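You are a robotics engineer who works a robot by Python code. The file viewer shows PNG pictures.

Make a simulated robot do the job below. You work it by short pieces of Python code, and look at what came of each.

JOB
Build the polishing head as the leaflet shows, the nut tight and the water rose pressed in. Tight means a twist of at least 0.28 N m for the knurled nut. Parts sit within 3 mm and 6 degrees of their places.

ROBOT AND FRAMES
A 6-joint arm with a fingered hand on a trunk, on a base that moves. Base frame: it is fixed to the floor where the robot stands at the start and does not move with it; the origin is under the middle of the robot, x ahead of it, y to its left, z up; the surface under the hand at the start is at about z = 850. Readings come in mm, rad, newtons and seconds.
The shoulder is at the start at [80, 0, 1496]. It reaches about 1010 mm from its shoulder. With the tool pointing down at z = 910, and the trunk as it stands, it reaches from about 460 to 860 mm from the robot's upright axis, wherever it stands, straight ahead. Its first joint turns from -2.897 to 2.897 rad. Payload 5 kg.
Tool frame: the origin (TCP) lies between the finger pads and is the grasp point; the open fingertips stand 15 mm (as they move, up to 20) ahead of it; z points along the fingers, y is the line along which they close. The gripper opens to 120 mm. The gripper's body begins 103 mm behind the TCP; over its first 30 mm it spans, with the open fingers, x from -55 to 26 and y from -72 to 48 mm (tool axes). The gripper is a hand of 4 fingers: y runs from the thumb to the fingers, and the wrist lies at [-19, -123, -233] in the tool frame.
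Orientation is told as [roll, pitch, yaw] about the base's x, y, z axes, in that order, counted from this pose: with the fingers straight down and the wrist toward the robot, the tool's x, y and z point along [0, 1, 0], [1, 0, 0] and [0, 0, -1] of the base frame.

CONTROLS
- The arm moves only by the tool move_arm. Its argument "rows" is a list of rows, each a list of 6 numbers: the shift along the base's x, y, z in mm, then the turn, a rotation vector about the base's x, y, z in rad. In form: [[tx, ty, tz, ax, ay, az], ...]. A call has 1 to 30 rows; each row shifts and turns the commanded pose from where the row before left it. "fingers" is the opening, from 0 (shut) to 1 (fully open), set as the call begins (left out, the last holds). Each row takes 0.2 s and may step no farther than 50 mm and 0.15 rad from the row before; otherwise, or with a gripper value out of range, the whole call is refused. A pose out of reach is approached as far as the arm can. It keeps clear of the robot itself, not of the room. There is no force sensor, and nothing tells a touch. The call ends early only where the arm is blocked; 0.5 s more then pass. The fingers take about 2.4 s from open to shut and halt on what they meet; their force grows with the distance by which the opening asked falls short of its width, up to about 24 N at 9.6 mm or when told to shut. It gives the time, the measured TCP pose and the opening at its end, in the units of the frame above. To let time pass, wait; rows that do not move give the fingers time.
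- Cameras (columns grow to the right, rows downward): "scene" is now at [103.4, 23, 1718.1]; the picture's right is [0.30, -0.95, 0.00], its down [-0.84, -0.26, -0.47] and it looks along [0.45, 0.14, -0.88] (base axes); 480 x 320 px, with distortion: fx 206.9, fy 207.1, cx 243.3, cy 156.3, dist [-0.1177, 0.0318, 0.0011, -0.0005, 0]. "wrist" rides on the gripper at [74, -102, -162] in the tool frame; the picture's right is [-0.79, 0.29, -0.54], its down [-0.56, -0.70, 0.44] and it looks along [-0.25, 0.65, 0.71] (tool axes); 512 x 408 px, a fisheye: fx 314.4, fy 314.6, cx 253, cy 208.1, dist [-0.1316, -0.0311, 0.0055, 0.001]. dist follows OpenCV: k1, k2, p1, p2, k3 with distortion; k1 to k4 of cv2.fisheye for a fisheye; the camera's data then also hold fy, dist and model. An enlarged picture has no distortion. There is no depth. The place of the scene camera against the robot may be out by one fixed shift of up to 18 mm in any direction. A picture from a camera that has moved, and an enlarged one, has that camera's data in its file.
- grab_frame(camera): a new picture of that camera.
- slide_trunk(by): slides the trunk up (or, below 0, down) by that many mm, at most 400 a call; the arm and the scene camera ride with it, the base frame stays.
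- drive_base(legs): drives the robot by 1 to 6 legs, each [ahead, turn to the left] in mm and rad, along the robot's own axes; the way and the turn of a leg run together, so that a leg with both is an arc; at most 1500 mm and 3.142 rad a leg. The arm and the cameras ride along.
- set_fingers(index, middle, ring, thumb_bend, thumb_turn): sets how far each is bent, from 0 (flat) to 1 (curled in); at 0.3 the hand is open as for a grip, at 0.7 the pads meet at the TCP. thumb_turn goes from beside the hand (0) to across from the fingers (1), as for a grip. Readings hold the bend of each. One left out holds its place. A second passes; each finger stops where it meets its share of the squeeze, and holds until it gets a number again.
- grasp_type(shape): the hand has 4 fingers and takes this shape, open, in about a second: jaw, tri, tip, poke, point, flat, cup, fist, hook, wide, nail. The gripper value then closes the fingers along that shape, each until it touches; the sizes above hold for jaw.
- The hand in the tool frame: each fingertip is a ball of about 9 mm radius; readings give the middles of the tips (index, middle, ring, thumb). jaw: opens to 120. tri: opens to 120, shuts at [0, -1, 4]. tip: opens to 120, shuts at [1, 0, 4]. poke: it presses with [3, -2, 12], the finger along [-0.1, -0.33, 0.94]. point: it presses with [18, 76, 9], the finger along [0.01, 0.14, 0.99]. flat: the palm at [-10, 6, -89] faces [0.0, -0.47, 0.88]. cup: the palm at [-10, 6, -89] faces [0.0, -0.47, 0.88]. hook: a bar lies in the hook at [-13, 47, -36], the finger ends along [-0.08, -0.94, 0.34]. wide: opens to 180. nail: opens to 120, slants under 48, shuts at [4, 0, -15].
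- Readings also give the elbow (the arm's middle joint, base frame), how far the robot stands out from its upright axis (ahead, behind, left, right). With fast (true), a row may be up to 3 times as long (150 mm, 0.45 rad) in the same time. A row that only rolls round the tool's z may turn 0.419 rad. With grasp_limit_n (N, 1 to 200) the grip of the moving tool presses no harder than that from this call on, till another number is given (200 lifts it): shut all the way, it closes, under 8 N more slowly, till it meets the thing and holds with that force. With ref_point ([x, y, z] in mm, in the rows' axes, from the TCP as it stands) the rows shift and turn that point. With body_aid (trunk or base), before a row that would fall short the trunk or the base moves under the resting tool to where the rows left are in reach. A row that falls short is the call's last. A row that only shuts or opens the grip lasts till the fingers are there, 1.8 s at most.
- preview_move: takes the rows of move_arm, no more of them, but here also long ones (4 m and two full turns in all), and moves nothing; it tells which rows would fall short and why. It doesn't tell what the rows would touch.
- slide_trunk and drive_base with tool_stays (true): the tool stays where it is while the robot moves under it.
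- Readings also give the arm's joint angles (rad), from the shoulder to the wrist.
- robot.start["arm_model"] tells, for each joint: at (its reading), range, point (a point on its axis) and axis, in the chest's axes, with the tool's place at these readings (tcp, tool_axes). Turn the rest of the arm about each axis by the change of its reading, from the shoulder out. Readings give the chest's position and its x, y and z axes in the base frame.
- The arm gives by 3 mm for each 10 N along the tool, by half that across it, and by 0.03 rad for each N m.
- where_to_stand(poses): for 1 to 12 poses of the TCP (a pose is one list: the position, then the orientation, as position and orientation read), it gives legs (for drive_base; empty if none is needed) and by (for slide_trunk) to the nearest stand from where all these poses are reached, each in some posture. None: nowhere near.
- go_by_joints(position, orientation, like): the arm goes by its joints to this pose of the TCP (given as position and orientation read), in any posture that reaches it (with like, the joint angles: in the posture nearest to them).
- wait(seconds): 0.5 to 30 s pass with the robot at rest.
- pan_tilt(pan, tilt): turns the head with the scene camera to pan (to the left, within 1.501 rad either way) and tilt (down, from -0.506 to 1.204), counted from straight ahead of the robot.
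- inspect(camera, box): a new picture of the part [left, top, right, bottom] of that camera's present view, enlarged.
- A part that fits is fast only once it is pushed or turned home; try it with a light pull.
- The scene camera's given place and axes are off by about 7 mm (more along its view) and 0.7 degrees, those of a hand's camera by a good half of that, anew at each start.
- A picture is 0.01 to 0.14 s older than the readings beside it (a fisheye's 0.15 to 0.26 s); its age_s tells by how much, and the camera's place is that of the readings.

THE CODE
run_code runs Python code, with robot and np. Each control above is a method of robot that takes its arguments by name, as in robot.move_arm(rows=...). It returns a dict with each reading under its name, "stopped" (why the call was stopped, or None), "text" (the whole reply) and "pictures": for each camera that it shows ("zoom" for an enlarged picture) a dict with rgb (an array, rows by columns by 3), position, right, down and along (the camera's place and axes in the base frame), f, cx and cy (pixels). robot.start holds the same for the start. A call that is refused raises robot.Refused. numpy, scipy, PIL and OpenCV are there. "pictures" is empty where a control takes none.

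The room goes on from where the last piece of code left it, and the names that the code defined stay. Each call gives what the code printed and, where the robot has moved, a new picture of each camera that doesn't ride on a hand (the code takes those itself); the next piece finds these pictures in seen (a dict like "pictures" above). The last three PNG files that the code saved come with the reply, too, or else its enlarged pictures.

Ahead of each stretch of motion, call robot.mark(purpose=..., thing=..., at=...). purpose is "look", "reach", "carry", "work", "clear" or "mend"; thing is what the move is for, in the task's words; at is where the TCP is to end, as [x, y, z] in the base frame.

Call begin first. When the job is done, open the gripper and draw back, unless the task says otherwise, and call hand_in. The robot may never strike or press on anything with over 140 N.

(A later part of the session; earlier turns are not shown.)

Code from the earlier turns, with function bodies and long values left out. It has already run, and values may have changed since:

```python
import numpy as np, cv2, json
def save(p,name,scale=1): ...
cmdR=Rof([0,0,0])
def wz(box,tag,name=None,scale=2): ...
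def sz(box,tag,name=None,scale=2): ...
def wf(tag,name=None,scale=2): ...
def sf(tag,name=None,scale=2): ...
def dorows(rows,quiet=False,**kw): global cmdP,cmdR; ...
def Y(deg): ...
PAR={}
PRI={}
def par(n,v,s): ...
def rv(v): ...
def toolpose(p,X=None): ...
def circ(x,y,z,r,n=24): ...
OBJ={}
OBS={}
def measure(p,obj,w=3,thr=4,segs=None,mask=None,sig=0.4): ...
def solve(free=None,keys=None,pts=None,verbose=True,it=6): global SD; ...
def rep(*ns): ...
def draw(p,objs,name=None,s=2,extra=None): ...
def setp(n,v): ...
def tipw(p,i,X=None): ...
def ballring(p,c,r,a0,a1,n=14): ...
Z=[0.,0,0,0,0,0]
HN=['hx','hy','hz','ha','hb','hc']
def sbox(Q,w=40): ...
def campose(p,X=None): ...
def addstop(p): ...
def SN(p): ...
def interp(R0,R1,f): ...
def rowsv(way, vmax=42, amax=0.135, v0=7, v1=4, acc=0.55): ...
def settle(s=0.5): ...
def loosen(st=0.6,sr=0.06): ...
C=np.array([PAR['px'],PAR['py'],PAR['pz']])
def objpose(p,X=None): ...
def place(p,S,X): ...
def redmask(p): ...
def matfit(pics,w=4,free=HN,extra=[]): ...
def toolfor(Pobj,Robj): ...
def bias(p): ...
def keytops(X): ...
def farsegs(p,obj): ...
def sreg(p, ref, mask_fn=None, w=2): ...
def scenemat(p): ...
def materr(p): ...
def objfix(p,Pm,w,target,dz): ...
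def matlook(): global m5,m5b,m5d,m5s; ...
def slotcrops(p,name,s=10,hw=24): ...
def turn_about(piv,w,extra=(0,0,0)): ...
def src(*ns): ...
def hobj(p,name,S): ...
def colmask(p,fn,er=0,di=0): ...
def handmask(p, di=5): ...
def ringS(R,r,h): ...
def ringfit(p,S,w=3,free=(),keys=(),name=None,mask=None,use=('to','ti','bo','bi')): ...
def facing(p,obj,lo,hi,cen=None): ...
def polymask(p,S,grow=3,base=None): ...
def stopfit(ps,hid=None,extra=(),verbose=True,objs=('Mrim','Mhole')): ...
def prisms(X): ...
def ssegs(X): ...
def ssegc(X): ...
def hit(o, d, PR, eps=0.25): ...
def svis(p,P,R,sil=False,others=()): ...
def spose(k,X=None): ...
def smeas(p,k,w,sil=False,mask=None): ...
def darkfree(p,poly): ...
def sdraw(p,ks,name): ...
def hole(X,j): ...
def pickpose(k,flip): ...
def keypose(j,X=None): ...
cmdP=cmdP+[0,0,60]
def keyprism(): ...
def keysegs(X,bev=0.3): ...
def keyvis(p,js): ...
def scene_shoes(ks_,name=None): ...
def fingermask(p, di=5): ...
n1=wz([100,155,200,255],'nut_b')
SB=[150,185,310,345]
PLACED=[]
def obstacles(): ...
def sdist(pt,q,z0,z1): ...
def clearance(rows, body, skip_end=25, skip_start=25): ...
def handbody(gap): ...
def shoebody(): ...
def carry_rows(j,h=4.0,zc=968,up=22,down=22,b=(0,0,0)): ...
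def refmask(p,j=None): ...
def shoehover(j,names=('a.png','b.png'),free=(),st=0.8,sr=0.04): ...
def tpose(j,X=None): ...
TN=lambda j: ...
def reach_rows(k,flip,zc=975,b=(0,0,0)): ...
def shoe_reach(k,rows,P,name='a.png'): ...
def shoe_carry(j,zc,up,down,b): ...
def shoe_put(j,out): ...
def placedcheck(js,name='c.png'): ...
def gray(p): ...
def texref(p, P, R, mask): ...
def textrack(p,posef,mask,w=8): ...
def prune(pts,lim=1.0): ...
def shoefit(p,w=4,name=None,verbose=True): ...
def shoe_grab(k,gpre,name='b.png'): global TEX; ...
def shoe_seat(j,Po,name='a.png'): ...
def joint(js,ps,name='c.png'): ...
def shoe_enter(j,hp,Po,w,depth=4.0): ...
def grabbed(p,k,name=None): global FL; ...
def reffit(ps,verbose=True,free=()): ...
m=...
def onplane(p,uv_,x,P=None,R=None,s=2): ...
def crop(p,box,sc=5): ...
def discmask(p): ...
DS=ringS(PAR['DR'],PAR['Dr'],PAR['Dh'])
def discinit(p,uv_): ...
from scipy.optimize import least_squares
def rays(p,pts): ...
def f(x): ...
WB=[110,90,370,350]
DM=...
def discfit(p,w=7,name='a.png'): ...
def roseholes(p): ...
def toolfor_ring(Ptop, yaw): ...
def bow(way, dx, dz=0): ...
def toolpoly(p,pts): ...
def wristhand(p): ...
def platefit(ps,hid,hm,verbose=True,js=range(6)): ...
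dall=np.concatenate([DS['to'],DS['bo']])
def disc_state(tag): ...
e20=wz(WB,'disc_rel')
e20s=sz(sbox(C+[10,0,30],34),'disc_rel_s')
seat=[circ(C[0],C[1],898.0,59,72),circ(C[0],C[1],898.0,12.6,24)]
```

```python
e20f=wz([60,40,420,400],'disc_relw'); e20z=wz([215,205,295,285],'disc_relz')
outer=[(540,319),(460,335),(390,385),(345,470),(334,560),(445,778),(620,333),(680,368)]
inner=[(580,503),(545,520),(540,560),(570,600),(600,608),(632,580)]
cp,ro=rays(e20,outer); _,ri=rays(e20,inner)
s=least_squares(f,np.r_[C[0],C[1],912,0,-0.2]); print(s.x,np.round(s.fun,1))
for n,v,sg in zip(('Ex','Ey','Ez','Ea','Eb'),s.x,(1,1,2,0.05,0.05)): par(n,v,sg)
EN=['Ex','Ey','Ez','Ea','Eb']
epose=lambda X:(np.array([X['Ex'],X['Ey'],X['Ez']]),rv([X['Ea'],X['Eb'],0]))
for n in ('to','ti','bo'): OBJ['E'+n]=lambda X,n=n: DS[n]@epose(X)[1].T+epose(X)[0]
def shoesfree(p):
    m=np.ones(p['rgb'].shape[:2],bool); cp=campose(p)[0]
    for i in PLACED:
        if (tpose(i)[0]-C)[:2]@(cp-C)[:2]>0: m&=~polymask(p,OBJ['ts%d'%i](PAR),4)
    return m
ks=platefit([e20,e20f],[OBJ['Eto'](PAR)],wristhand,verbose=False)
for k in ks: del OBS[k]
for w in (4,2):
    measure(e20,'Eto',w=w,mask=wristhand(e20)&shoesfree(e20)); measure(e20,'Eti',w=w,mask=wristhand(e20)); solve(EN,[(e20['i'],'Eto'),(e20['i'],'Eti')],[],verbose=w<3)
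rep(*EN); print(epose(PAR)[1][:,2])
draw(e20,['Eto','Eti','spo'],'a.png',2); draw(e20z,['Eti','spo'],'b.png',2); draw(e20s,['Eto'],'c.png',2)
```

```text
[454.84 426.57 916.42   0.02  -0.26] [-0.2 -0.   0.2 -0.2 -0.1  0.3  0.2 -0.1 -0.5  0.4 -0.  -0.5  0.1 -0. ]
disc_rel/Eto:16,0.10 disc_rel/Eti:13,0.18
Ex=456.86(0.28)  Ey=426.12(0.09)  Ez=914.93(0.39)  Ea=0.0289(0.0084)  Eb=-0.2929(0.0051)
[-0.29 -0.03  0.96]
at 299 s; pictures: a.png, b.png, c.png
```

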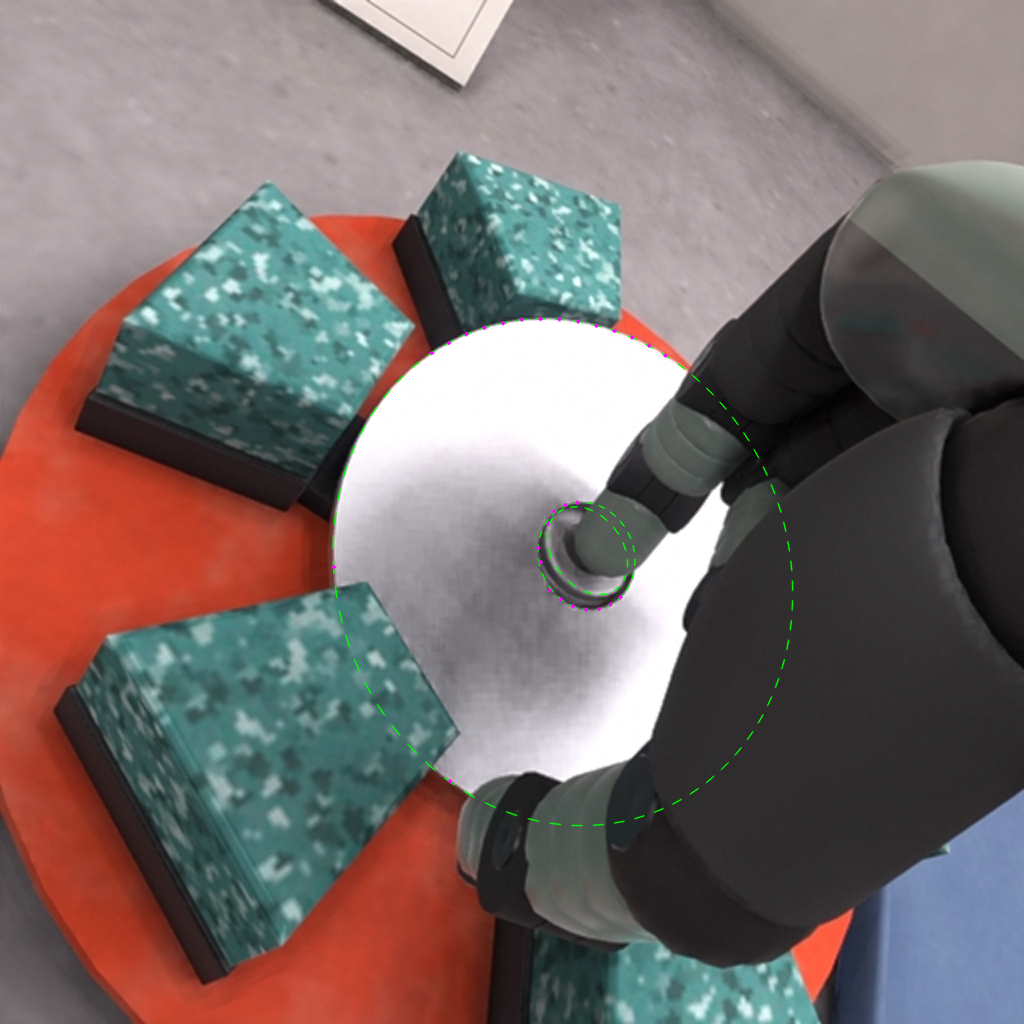

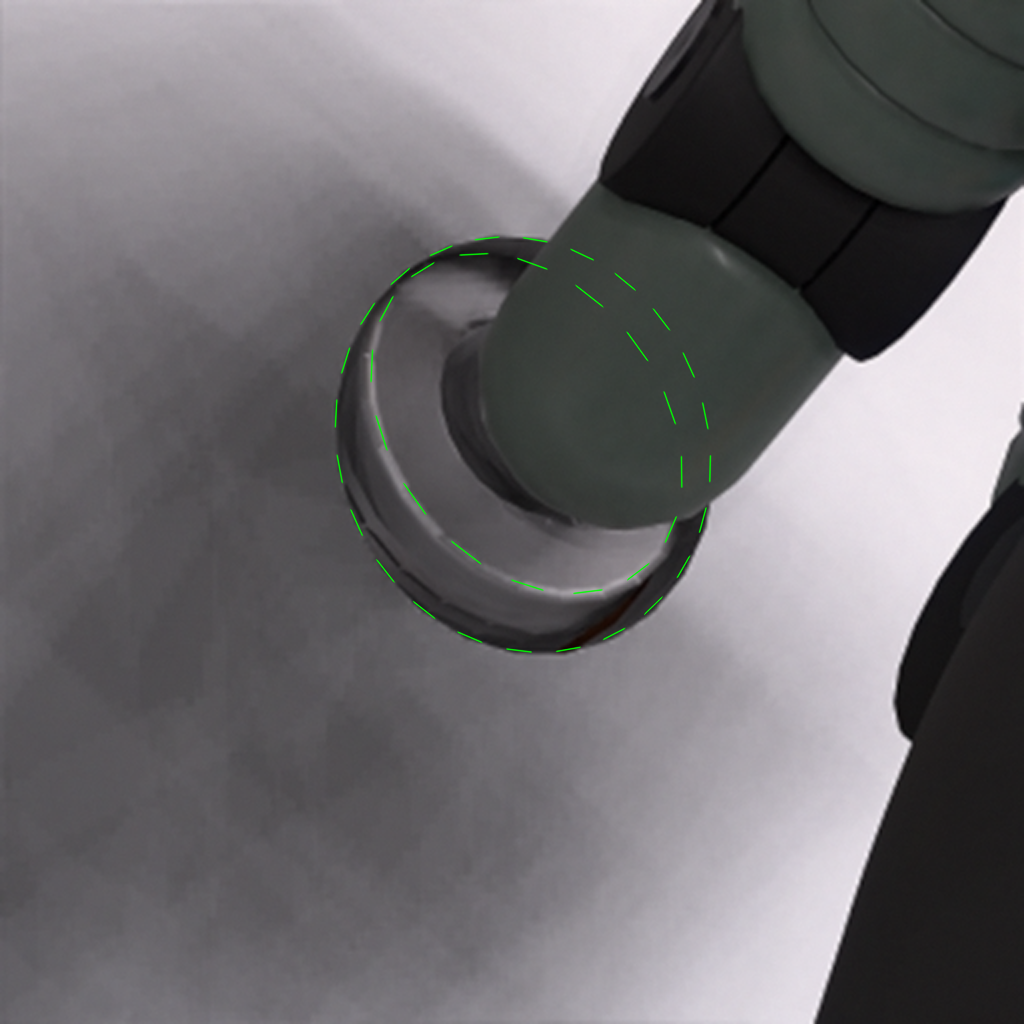

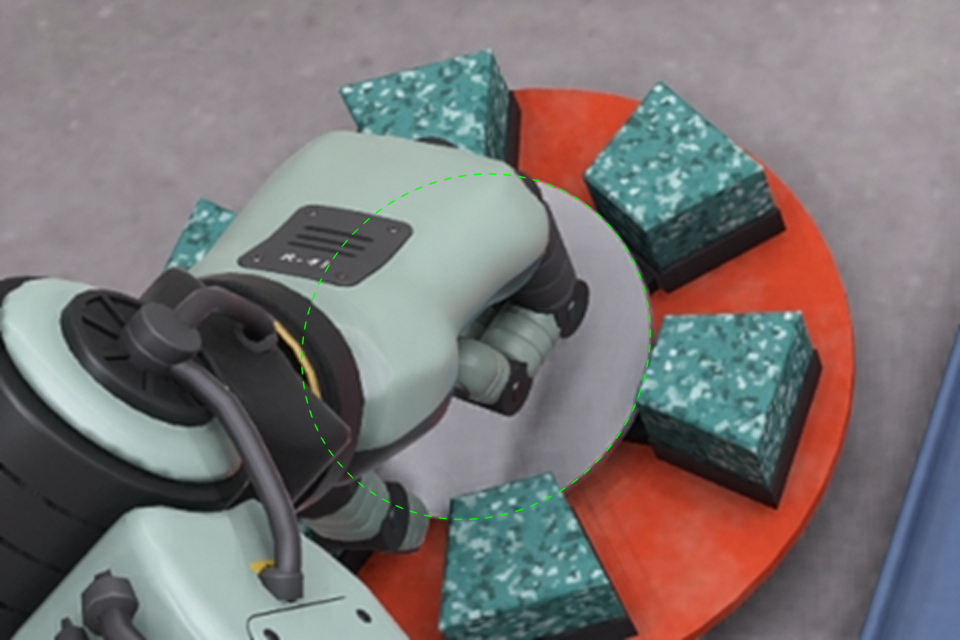

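```python
robot.mark(purpose='mend',thing='clamp disc',at=[422.5,421.5,928.5])
dorows([[0,0,0.7,0,0,0],Z,Z],fingers=0.525,quiet=True); settle()
e21=wz(WB,'disc_nudge'); e21s=sz(sbox(C+[10,0,30],34),'disc_nudge_s')
draw(e21,seat,'a.png',2); draw(e21s,seat,'b.png',2)
```

```text
t 301.1 stopped None pos [421.9, 421.4, 928.3] ori [0.015, -0.044, 0.093] gap 62.8
  cmd [422.96 420.5  927.96] [ 0.01 -0.05  0.09] err [-1.06  0.9   0.34] [6. 3. 2.] tips [[0.3, 38.7, 3.7], [-11.3, -4.1, -55.8], [-32.8, -7.9, -66.2], [0.6, -41.8, 4.5]] chest [0.7, -0.9, 1511.9]
at 301 s; pictures: scene, a.png, b.png
```

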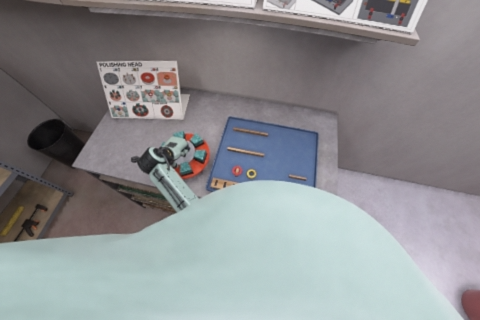

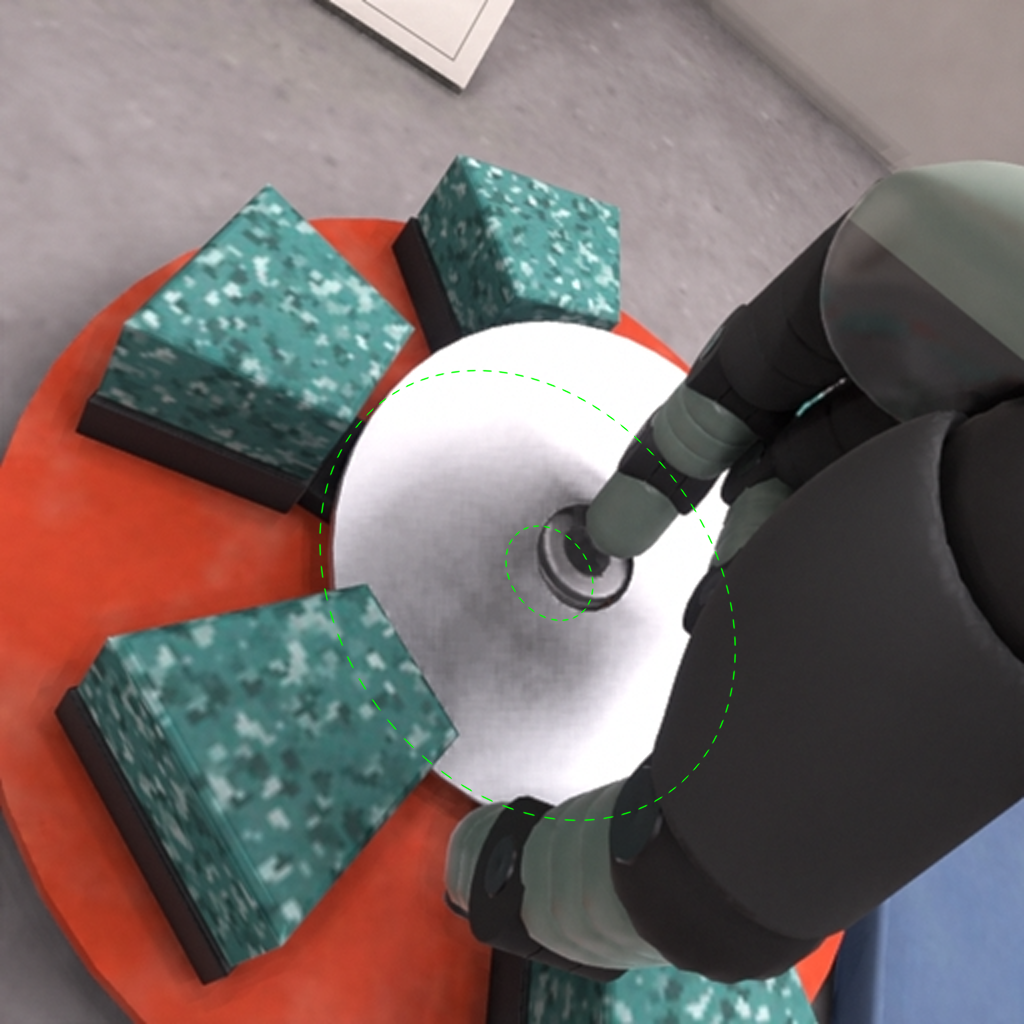

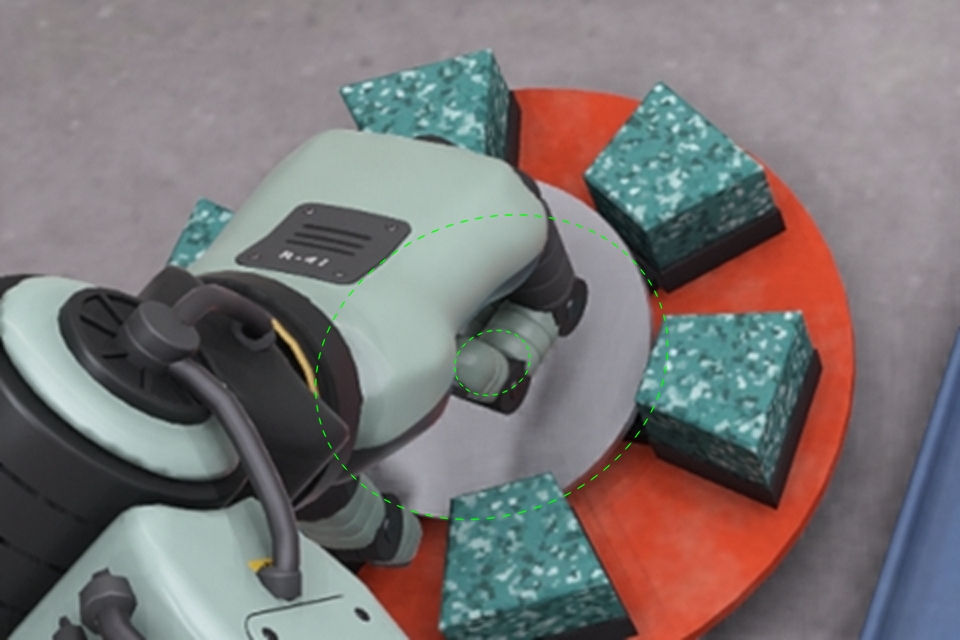

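```python
e21f=wz([60,40,420,400],'disc_nudgew'); e21z=wz([225,215,285,275],'disc_nudgez')
def discpose(p,pf,pz=None,s=None):
    ks=platefit([p,pf],[OBJ['Eto'](PAR)],wristhand,verbose=False)
    for k in ks: del OBS[k]
    for n,sg in zip(EN,(1,1,2,0.05,0.05)): PRI[n]=(PAR[n],sg)
    ks=[]
    if s is not None:
        hm=lambda q: darkfree(q,[(0,230),(170,220),(300,95),(450,110),(520,150),(560,220),(600,320),(500,420),(425,470),(425,560),(330,640),(0,640)])
        k2=platefit([s],[OBJ['Eto'](PAR)],hm,verbose=False,js=(0,3,4,5))
        for k in k2: del OBS[k]
    for w in (4,2):
        measure(p,'Eto',w=w,mask=wristhand(p)&shoesfree(p)); measure(p,'Eti',w=w,mask=wristhand(p)); ks=[(p['i'],'Eto'),(p['i'],'Eti')]
        if s is not None: measure(s,'Eto',w=min(w,3),mask=hm(s)&shoesfree(s),segs=facing(s,'Eto',-1,0.1)); ks.append((s['i'],'Eto'))
        solve(EN,ks,[],verbose=w<3)
    rep(*EN); P,R=epose(PAR); n=R[:,2]; u=-np.r_[n[:2],0]/np.linalg.norm(n[:2]); e1=u-n*(u@n); e1/=np.linalg.norm(e1)
    for nm,Q in (('far top',P+12.6*e1),('far bottom',P+12.6*e1-4.94*n),('near top',P-12.6*e1),('near bottom',P-12.6*e1-4.94*n),('near rim bottom',P-59*e1-4.94*n)): print(nm,'r %.1f z %.1f'%(np.linalg.norm((Q-C)[:2]),Q[2]))
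    for k in ks: del OBS[k]
discpose(e21,e21f,s=e21s); print(toolpose(e21)[0],tipw(e21,0),tipw(e21,3))
draw(e21z,['Eti','spo',ballring(e21z,tipw(e21z,0),9,0,360,24)],'a.png',2); save(e21z,'b.png',2)
```

```text
disc_nudge/Eto:16,0.12 disc_nudge/Eti:14,0.20 disc_nudge_s/Eto:10,0.12
Ex=457.80(0.12)  Ey=425.83(0.06)  Ez=913.71(0.20)  Ea=0.0425(0.0074)  Eb=-0.3033(0.0043)
far top r 10.3 z 917.5
far bottom r 11.8 z 912.8
near top r 13.8 z 909.9
near bottom r 12.3 z 905.2
near rim bottom r 56.5 z 891.2
[423.04 422.08 928.84] [461.68 425.96 927.01] [381.61 418.99 922.35]
at 301 s; pictures: a.png, b.png
```

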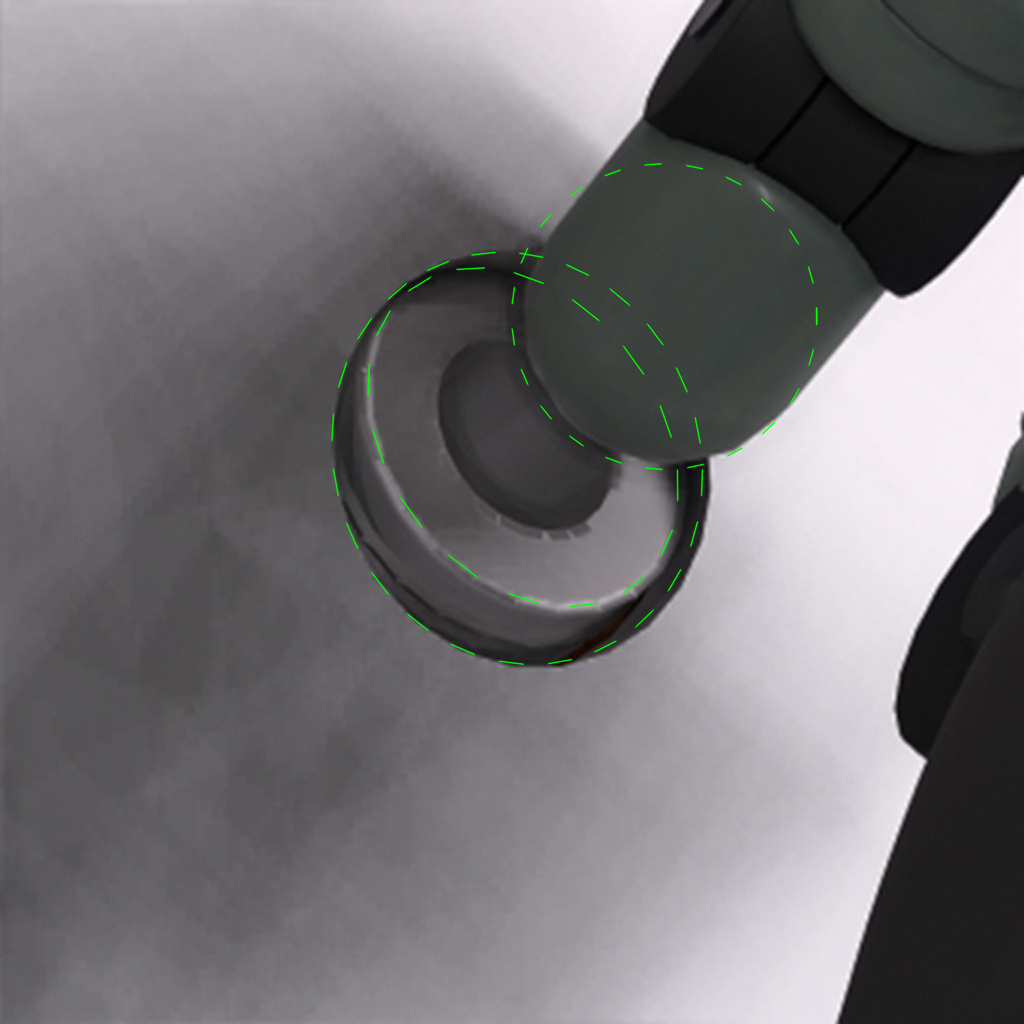

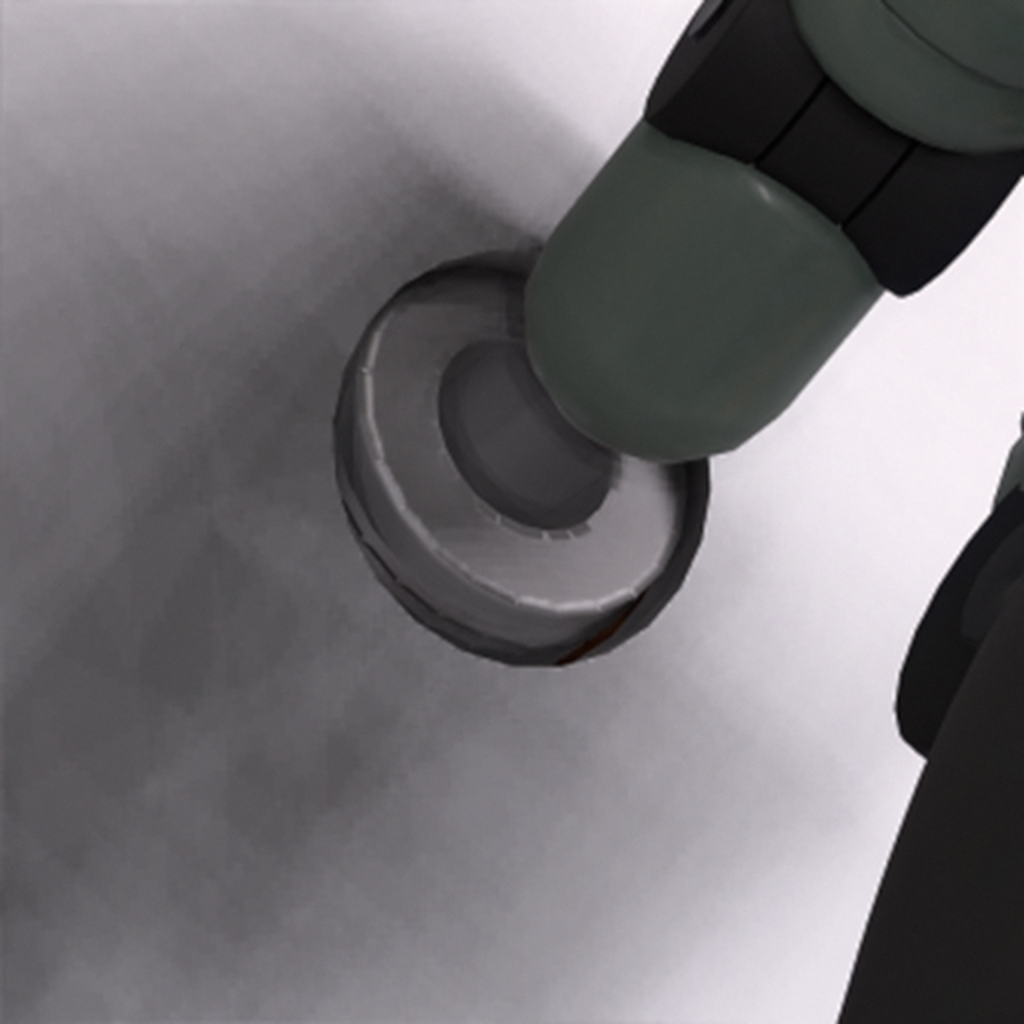

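```python
Pt,Rt=toolpose(e21); b=cmdP-Pt; Rg=Y(5.25)
T1=np.array([C[0],C[1],0])+Rg@np.array([0,-5.,0]); T1[2]=945
robot.mark(purpose='mend',thing='clamp disc',at=[float(T1[0]),float(T1[1]),930.0])
way=[(cmdP+[1,0,10],cmdR),(cmdP+[12,1.5,18],interp(cmdR,Rg,0.5)),(T1+b+[-5,0,3],Rg),(T1+b,Rg),(T1+b+[0,0,-14],Rg)]
rows=rowsv(way,vmax=12,v0=5,v1=2.5); print(np.round(np.cumsum(np.array(rows)[:,:3],0)+cmdP,1))
dorows(rows,quiet=True); settle()
e22=wz(WB,'disc_press'); e22s=sz(sbox(C+[10,0,30],34),'disc_press_s')
draw(e22,seat,'a.png',2); draw(e22s,seat,'b.png',2)
```

```text
[[423.7 420.5 935. ]
 [430.5 421.4 942.7]
 [441.  422.9 946.4]
 [451.7 424.1 945.8]
 [454.5 424.1 938.1]
 [454.5 424.1 933.1]
 [454.5 424.1 930.1]]
t 303.4 stopped None pos [454.5, 425.8, 930.0] ori [0.004, 0.004, 0.092] gap 64.2
  cmd [454.46 424.1  930.12] [0.   0.   0.09] err [ 0.04  1.7  -0.12] [4. 4. 0.] tips [[-0.2, 41.0, 4.7], [-11.3, -4.1, -55.8], [-32.8, -7.9, -66.2], [0.6, -41.8, 4.5]] chest [0.9, -0.9, 1511.9]
at 303 s; pictures: scene, a.png, b.png
```

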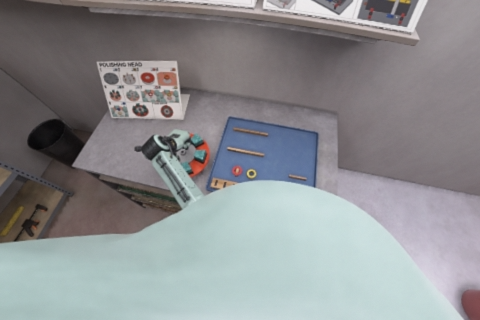

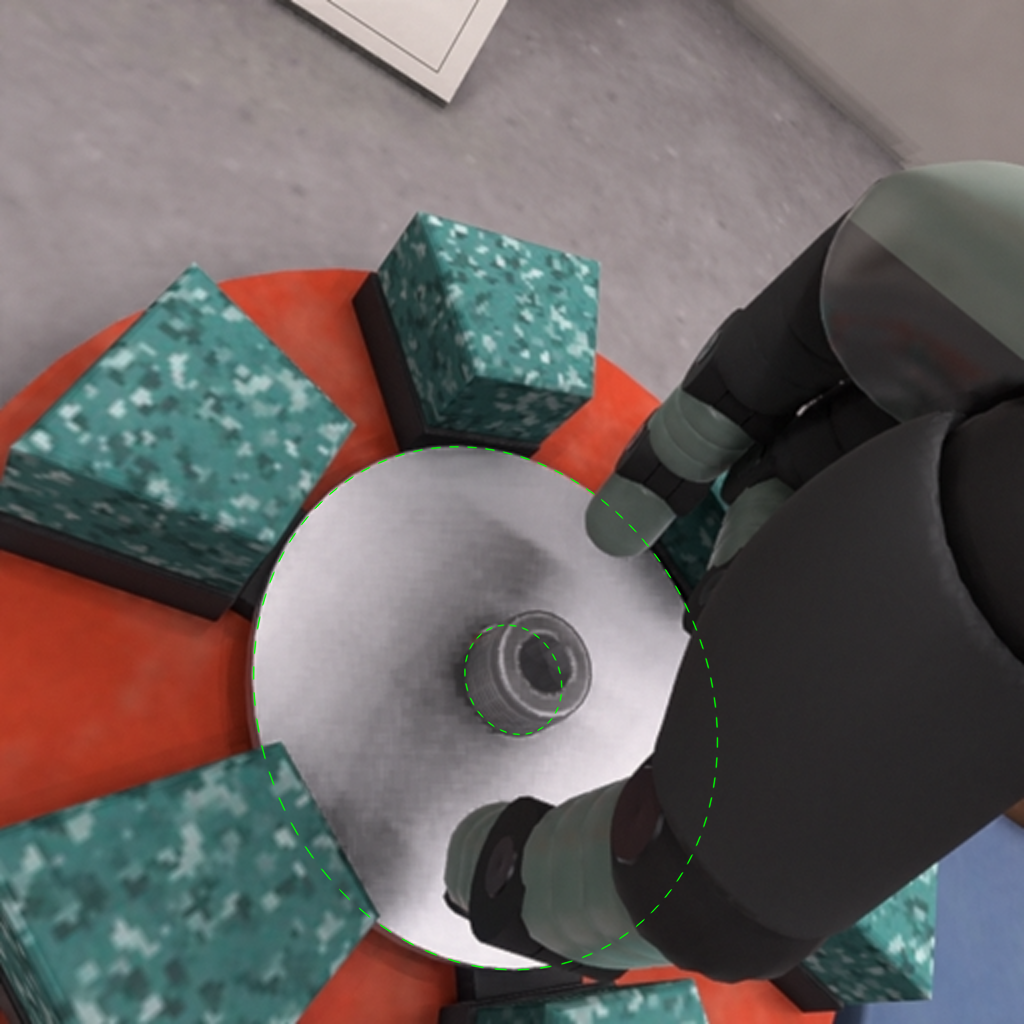

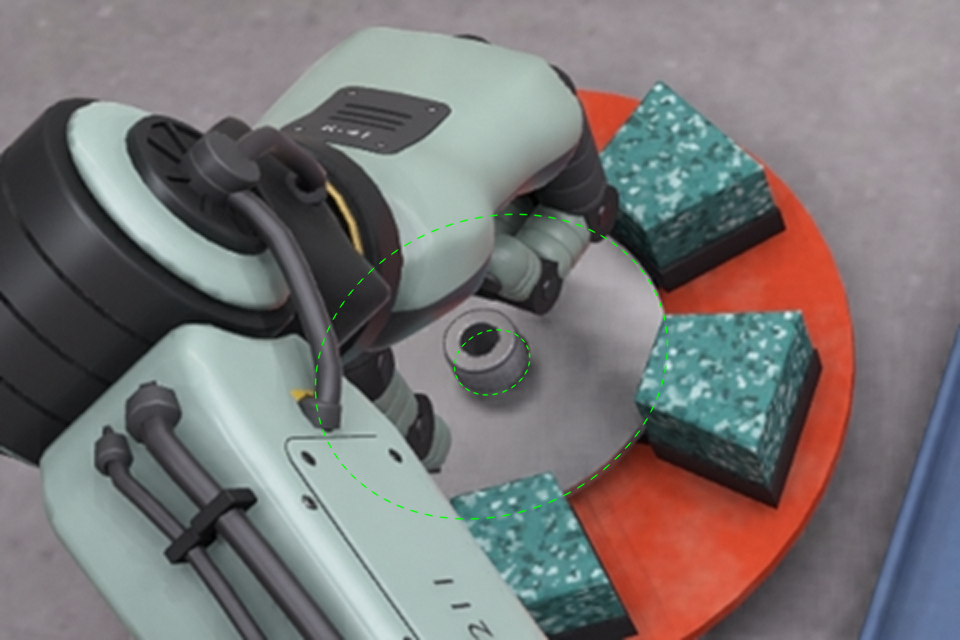

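```python
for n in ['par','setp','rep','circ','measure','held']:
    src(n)
s30=sf('s30','s30.png',2)
b=sbox(np.array([468,130,862.]),30); print(b)
s31=sz(b,'s31','s31.png',2)
save(n1,'n1.png',2)
print(n1['tcp'],n1['ori'])
```

```text
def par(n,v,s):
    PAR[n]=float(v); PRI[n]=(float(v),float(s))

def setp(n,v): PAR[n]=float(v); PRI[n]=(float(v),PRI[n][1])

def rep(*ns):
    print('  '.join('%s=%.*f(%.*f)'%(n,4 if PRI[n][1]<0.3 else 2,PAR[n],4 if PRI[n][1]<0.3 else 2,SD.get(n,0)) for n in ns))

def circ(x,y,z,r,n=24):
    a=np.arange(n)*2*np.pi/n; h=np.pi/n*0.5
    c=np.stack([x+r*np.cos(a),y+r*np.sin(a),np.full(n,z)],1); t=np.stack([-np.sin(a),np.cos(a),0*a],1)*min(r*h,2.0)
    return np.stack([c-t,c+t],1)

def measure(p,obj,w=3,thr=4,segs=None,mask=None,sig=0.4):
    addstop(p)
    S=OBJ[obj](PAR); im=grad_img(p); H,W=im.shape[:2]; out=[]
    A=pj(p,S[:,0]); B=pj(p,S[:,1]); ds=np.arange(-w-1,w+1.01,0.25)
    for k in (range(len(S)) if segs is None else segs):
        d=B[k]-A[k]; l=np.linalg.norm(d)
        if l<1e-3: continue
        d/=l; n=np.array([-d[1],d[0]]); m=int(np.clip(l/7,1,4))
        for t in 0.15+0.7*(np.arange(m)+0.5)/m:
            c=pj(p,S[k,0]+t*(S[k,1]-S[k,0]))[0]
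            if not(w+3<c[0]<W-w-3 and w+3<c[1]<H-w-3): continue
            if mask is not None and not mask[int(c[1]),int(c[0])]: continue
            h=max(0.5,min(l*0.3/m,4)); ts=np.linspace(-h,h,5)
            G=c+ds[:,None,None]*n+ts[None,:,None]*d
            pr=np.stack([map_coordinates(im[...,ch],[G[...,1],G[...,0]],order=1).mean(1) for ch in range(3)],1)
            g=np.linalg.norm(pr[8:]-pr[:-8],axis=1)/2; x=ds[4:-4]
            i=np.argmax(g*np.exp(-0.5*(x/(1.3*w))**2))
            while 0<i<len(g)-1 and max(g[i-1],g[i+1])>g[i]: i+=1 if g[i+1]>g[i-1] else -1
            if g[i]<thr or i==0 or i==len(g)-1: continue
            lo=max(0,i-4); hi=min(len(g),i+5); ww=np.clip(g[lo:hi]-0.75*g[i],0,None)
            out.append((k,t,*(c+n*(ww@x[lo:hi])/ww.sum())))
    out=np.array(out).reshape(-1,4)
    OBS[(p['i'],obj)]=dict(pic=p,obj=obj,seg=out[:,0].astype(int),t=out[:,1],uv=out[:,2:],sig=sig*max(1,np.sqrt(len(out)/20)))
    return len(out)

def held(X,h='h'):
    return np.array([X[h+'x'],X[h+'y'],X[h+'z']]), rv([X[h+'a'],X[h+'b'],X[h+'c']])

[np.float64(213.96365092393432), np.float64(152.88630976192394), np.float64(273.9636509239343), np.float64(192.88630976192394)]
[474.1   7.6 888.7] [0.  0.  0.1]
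at 303 s; pictures: s30.png, s31.png, n1.png
```

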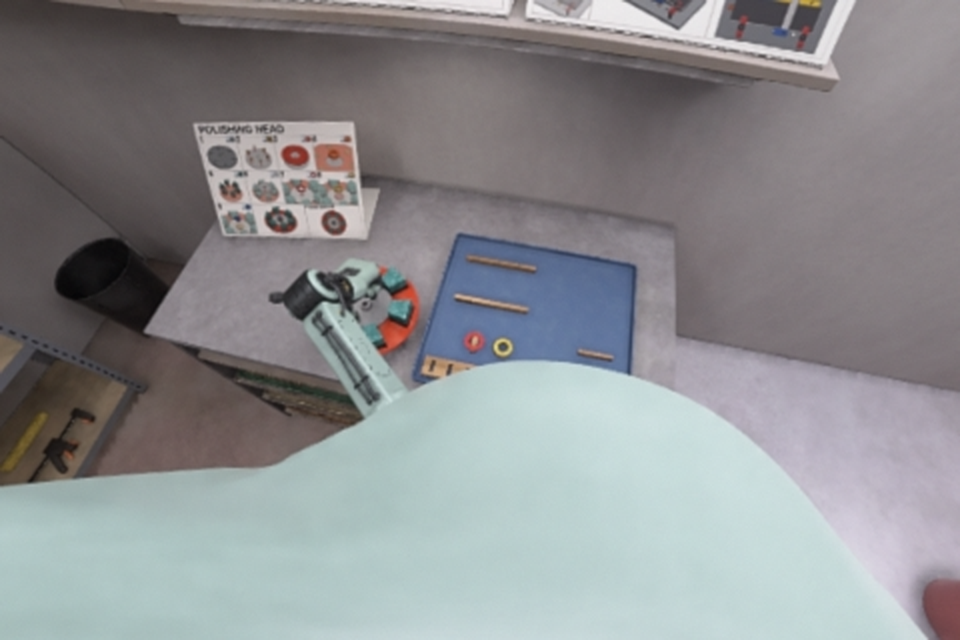

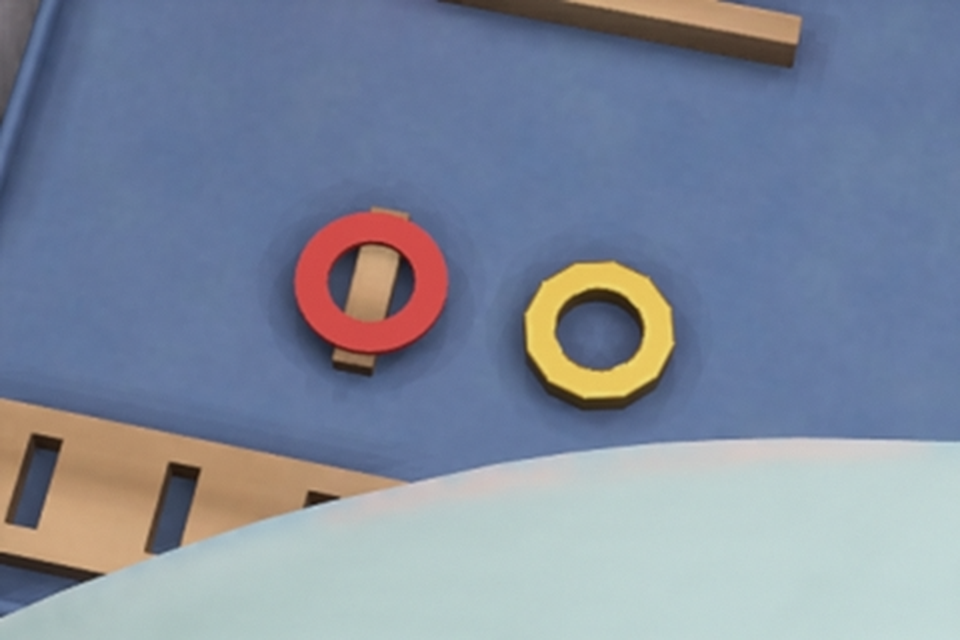

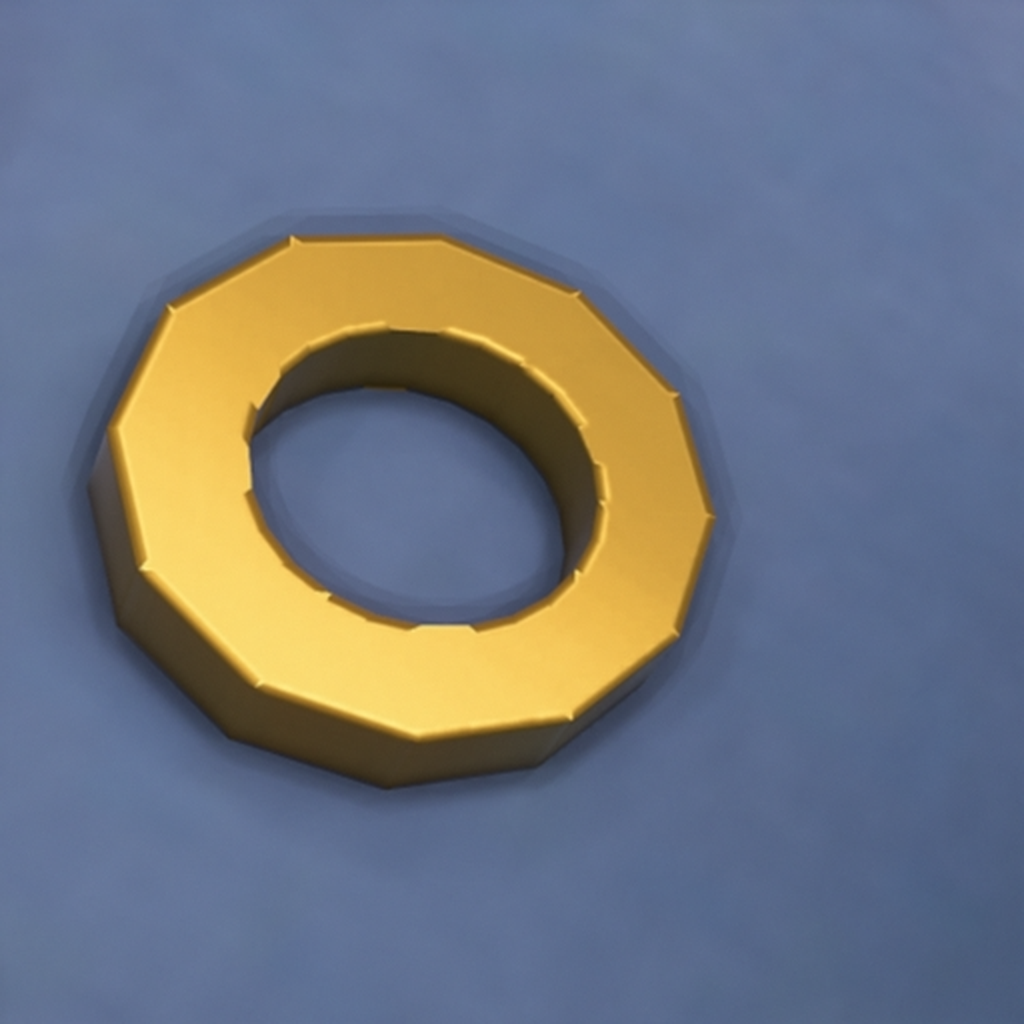

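```python
l1=sz([105,82,185,122],'l1','l1.png',2)
l2=sz([137,84,183,108],'l2','l2.png',3)
for n,v in zip(EN,(C[0],C[1],898.0,0,0)): setp(n,v)
e30=wz(WB,'e30'); e30f=wf('e30f')
try:
    discpose(e30,e30f)
except Exception as ex: print(ex)
draw(e30,['Eto','Eti','spo'],'e30.png',2);
```

```text
e30/Eto:20,0.07 e30/Eti:17,0.45
Ex=458.82(0.21)  Ey=426.58(0.09)  Ez=901.39(0.37)  Ea=0.0178(0.0036)  Eb=0.0042(0.0039)
far top r 13.2 z 901.6
far bottom r 13.3 z 896.7
near top r 12.0 z 901.2
near bottom r 11.9 z 896.2
near rim bottom r 58.3 z 895.4
at 303 s; pictures: l1.png, l2.png, e30.png
```

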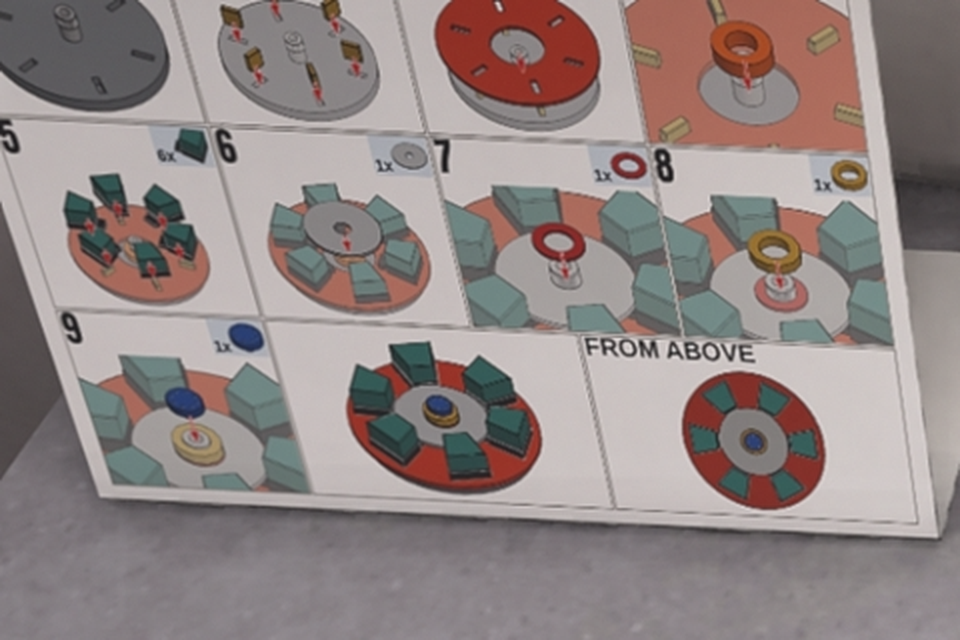

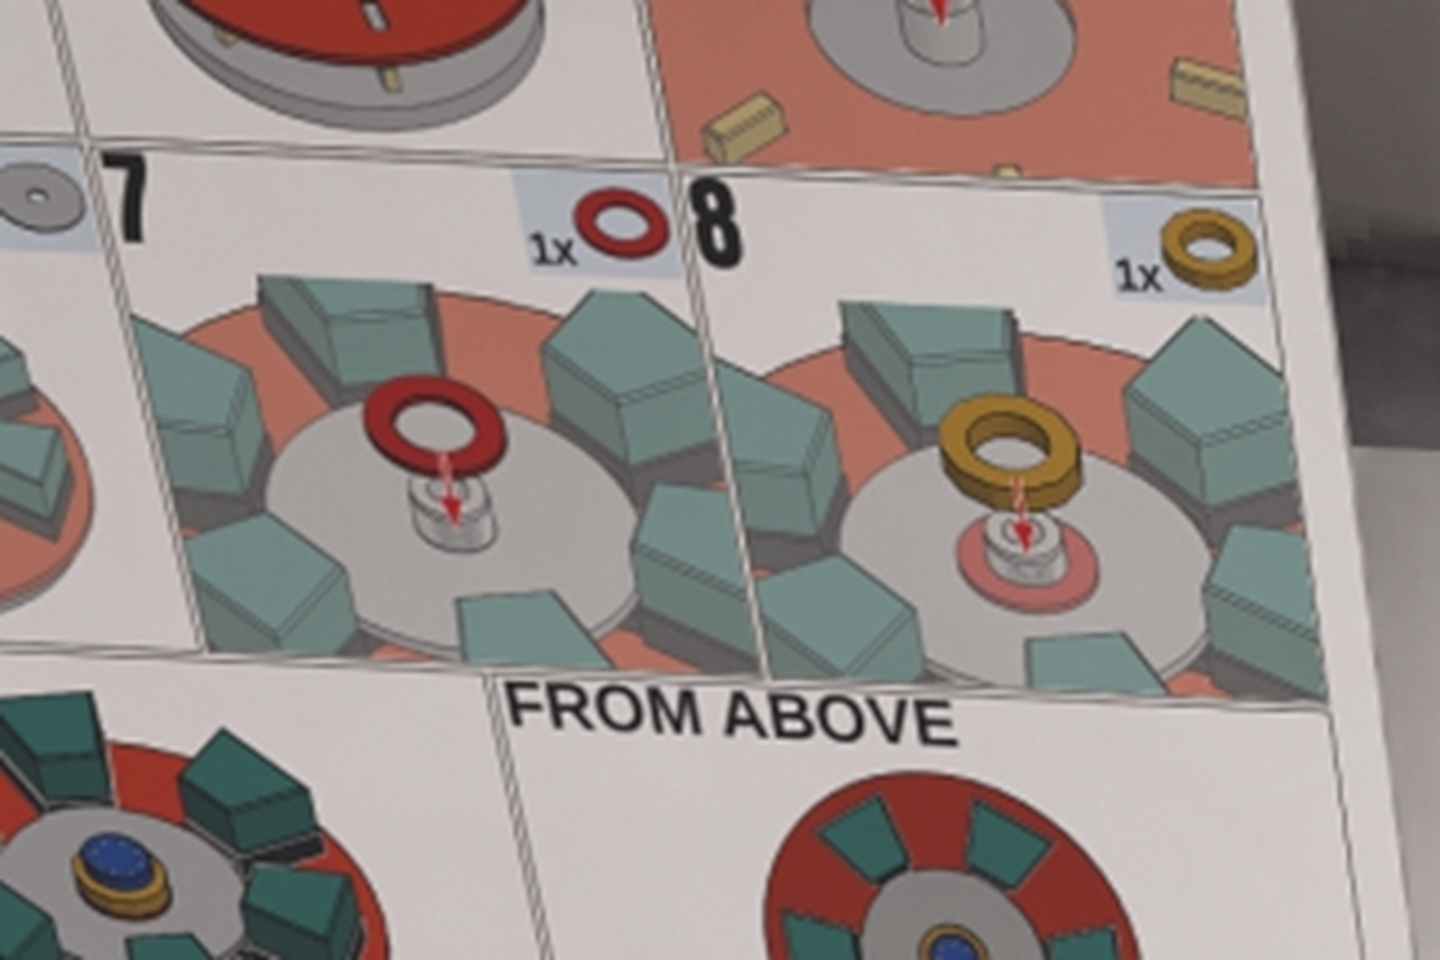

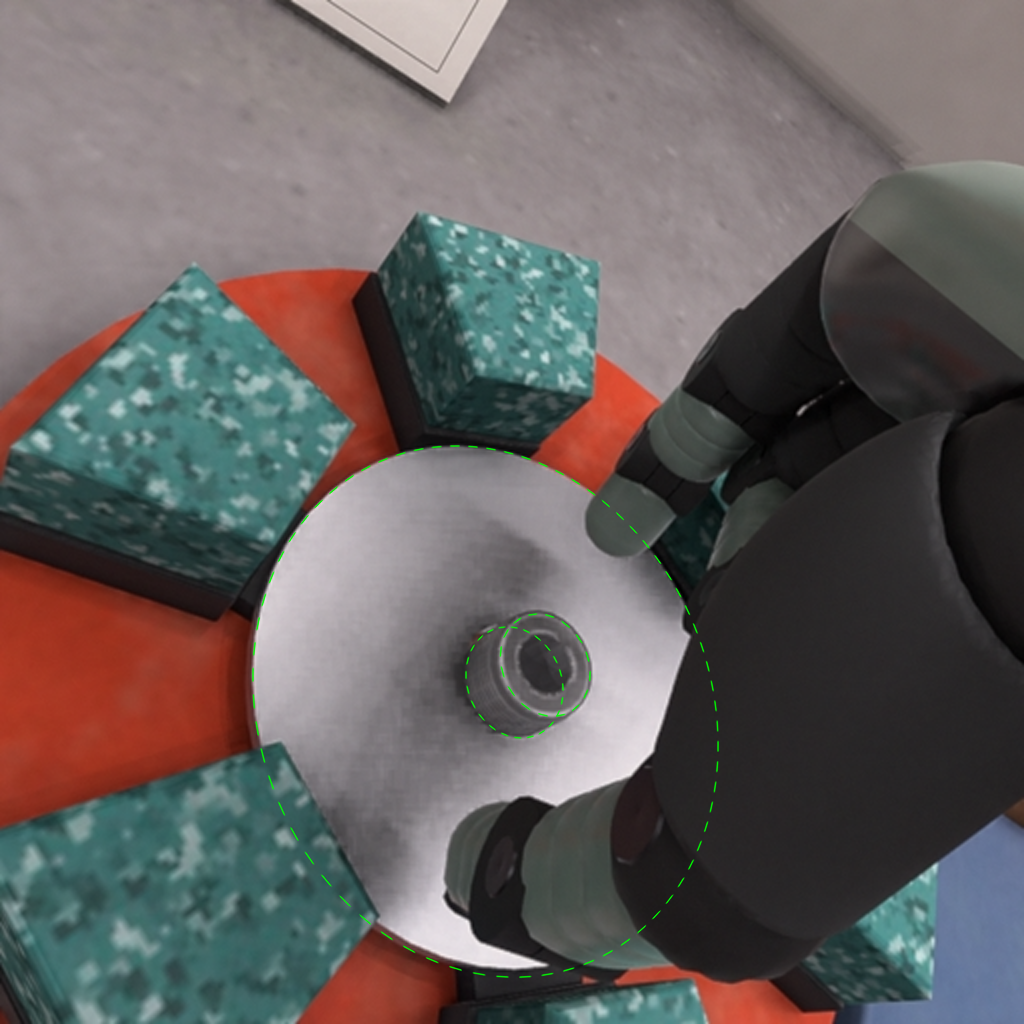

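```python
for n,v,s in zip(EN,(C[0],C[1],898.0,0,0),(0.5,0.5,2,0.03,0.03)): par(n,v,s)
s32=sz(SB,'s32')
m=wristhand(e30)&shoesfree(e30)
m[478:490,215:262]=True
for w in (3,2):
    measure(e30,'Eto',w=w,mask=m); solve(EN,[(e30['i'],'Eto')],[],verbose=True)
rep(*EN)
draw(e30,['Eto','Eti','spo'],'e30.png',2); del OBS[(e30['i'],'Eto')]
e31=wz([215,225,285,295],'e31'); draw(e31,['Eti','spo'],'e31.png',2); save(e31,'e31b.png',2)
```

```text
Traceback (most recent call last):
  File "code173", line 2, in <module>
    s32=sz(SB,'s32')
  File "code6", line 18, in sz
    r=robot.inspect(camera='scene',box=[float(b) for b in box]); p=keep(r['pictures']['zoom'],tag,'scene')
Refused: 345.0 is not a number from 0 to 320
at 303 s; pictures: none, as the robot has not moved
```

```python
m=wristhand(e30)&shoesfree(e30)
m[478:490,215:262]=True
for w in (3,2):
    measure(e30,'Eto',w=w,mask=m); solve(EN,[(e30['i'],'Eto')],[],verbose=True)
rep(*EN)
draw(e30,['Eto','Eti','spo'],'e30.png',2); del OBS[(e30['i'],'Eto')]
e31=wz([210,225,280,295],'e31'); draw(e31,['Eti','spo'],'e31.png',2); save(e31,'e31b.png',2)
```

```text
e30/Eto:9,0.06
e30/Eto:27,0.06
Ex=460.37(0.17)  Ey=426.73(0.10)  Ez=899.50(0.46)  Ea=0.0007(0.0044)  Eb=0.0016(0.0053)
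at 303 s; pictures: e30.png, e31.png, e31b.png
```

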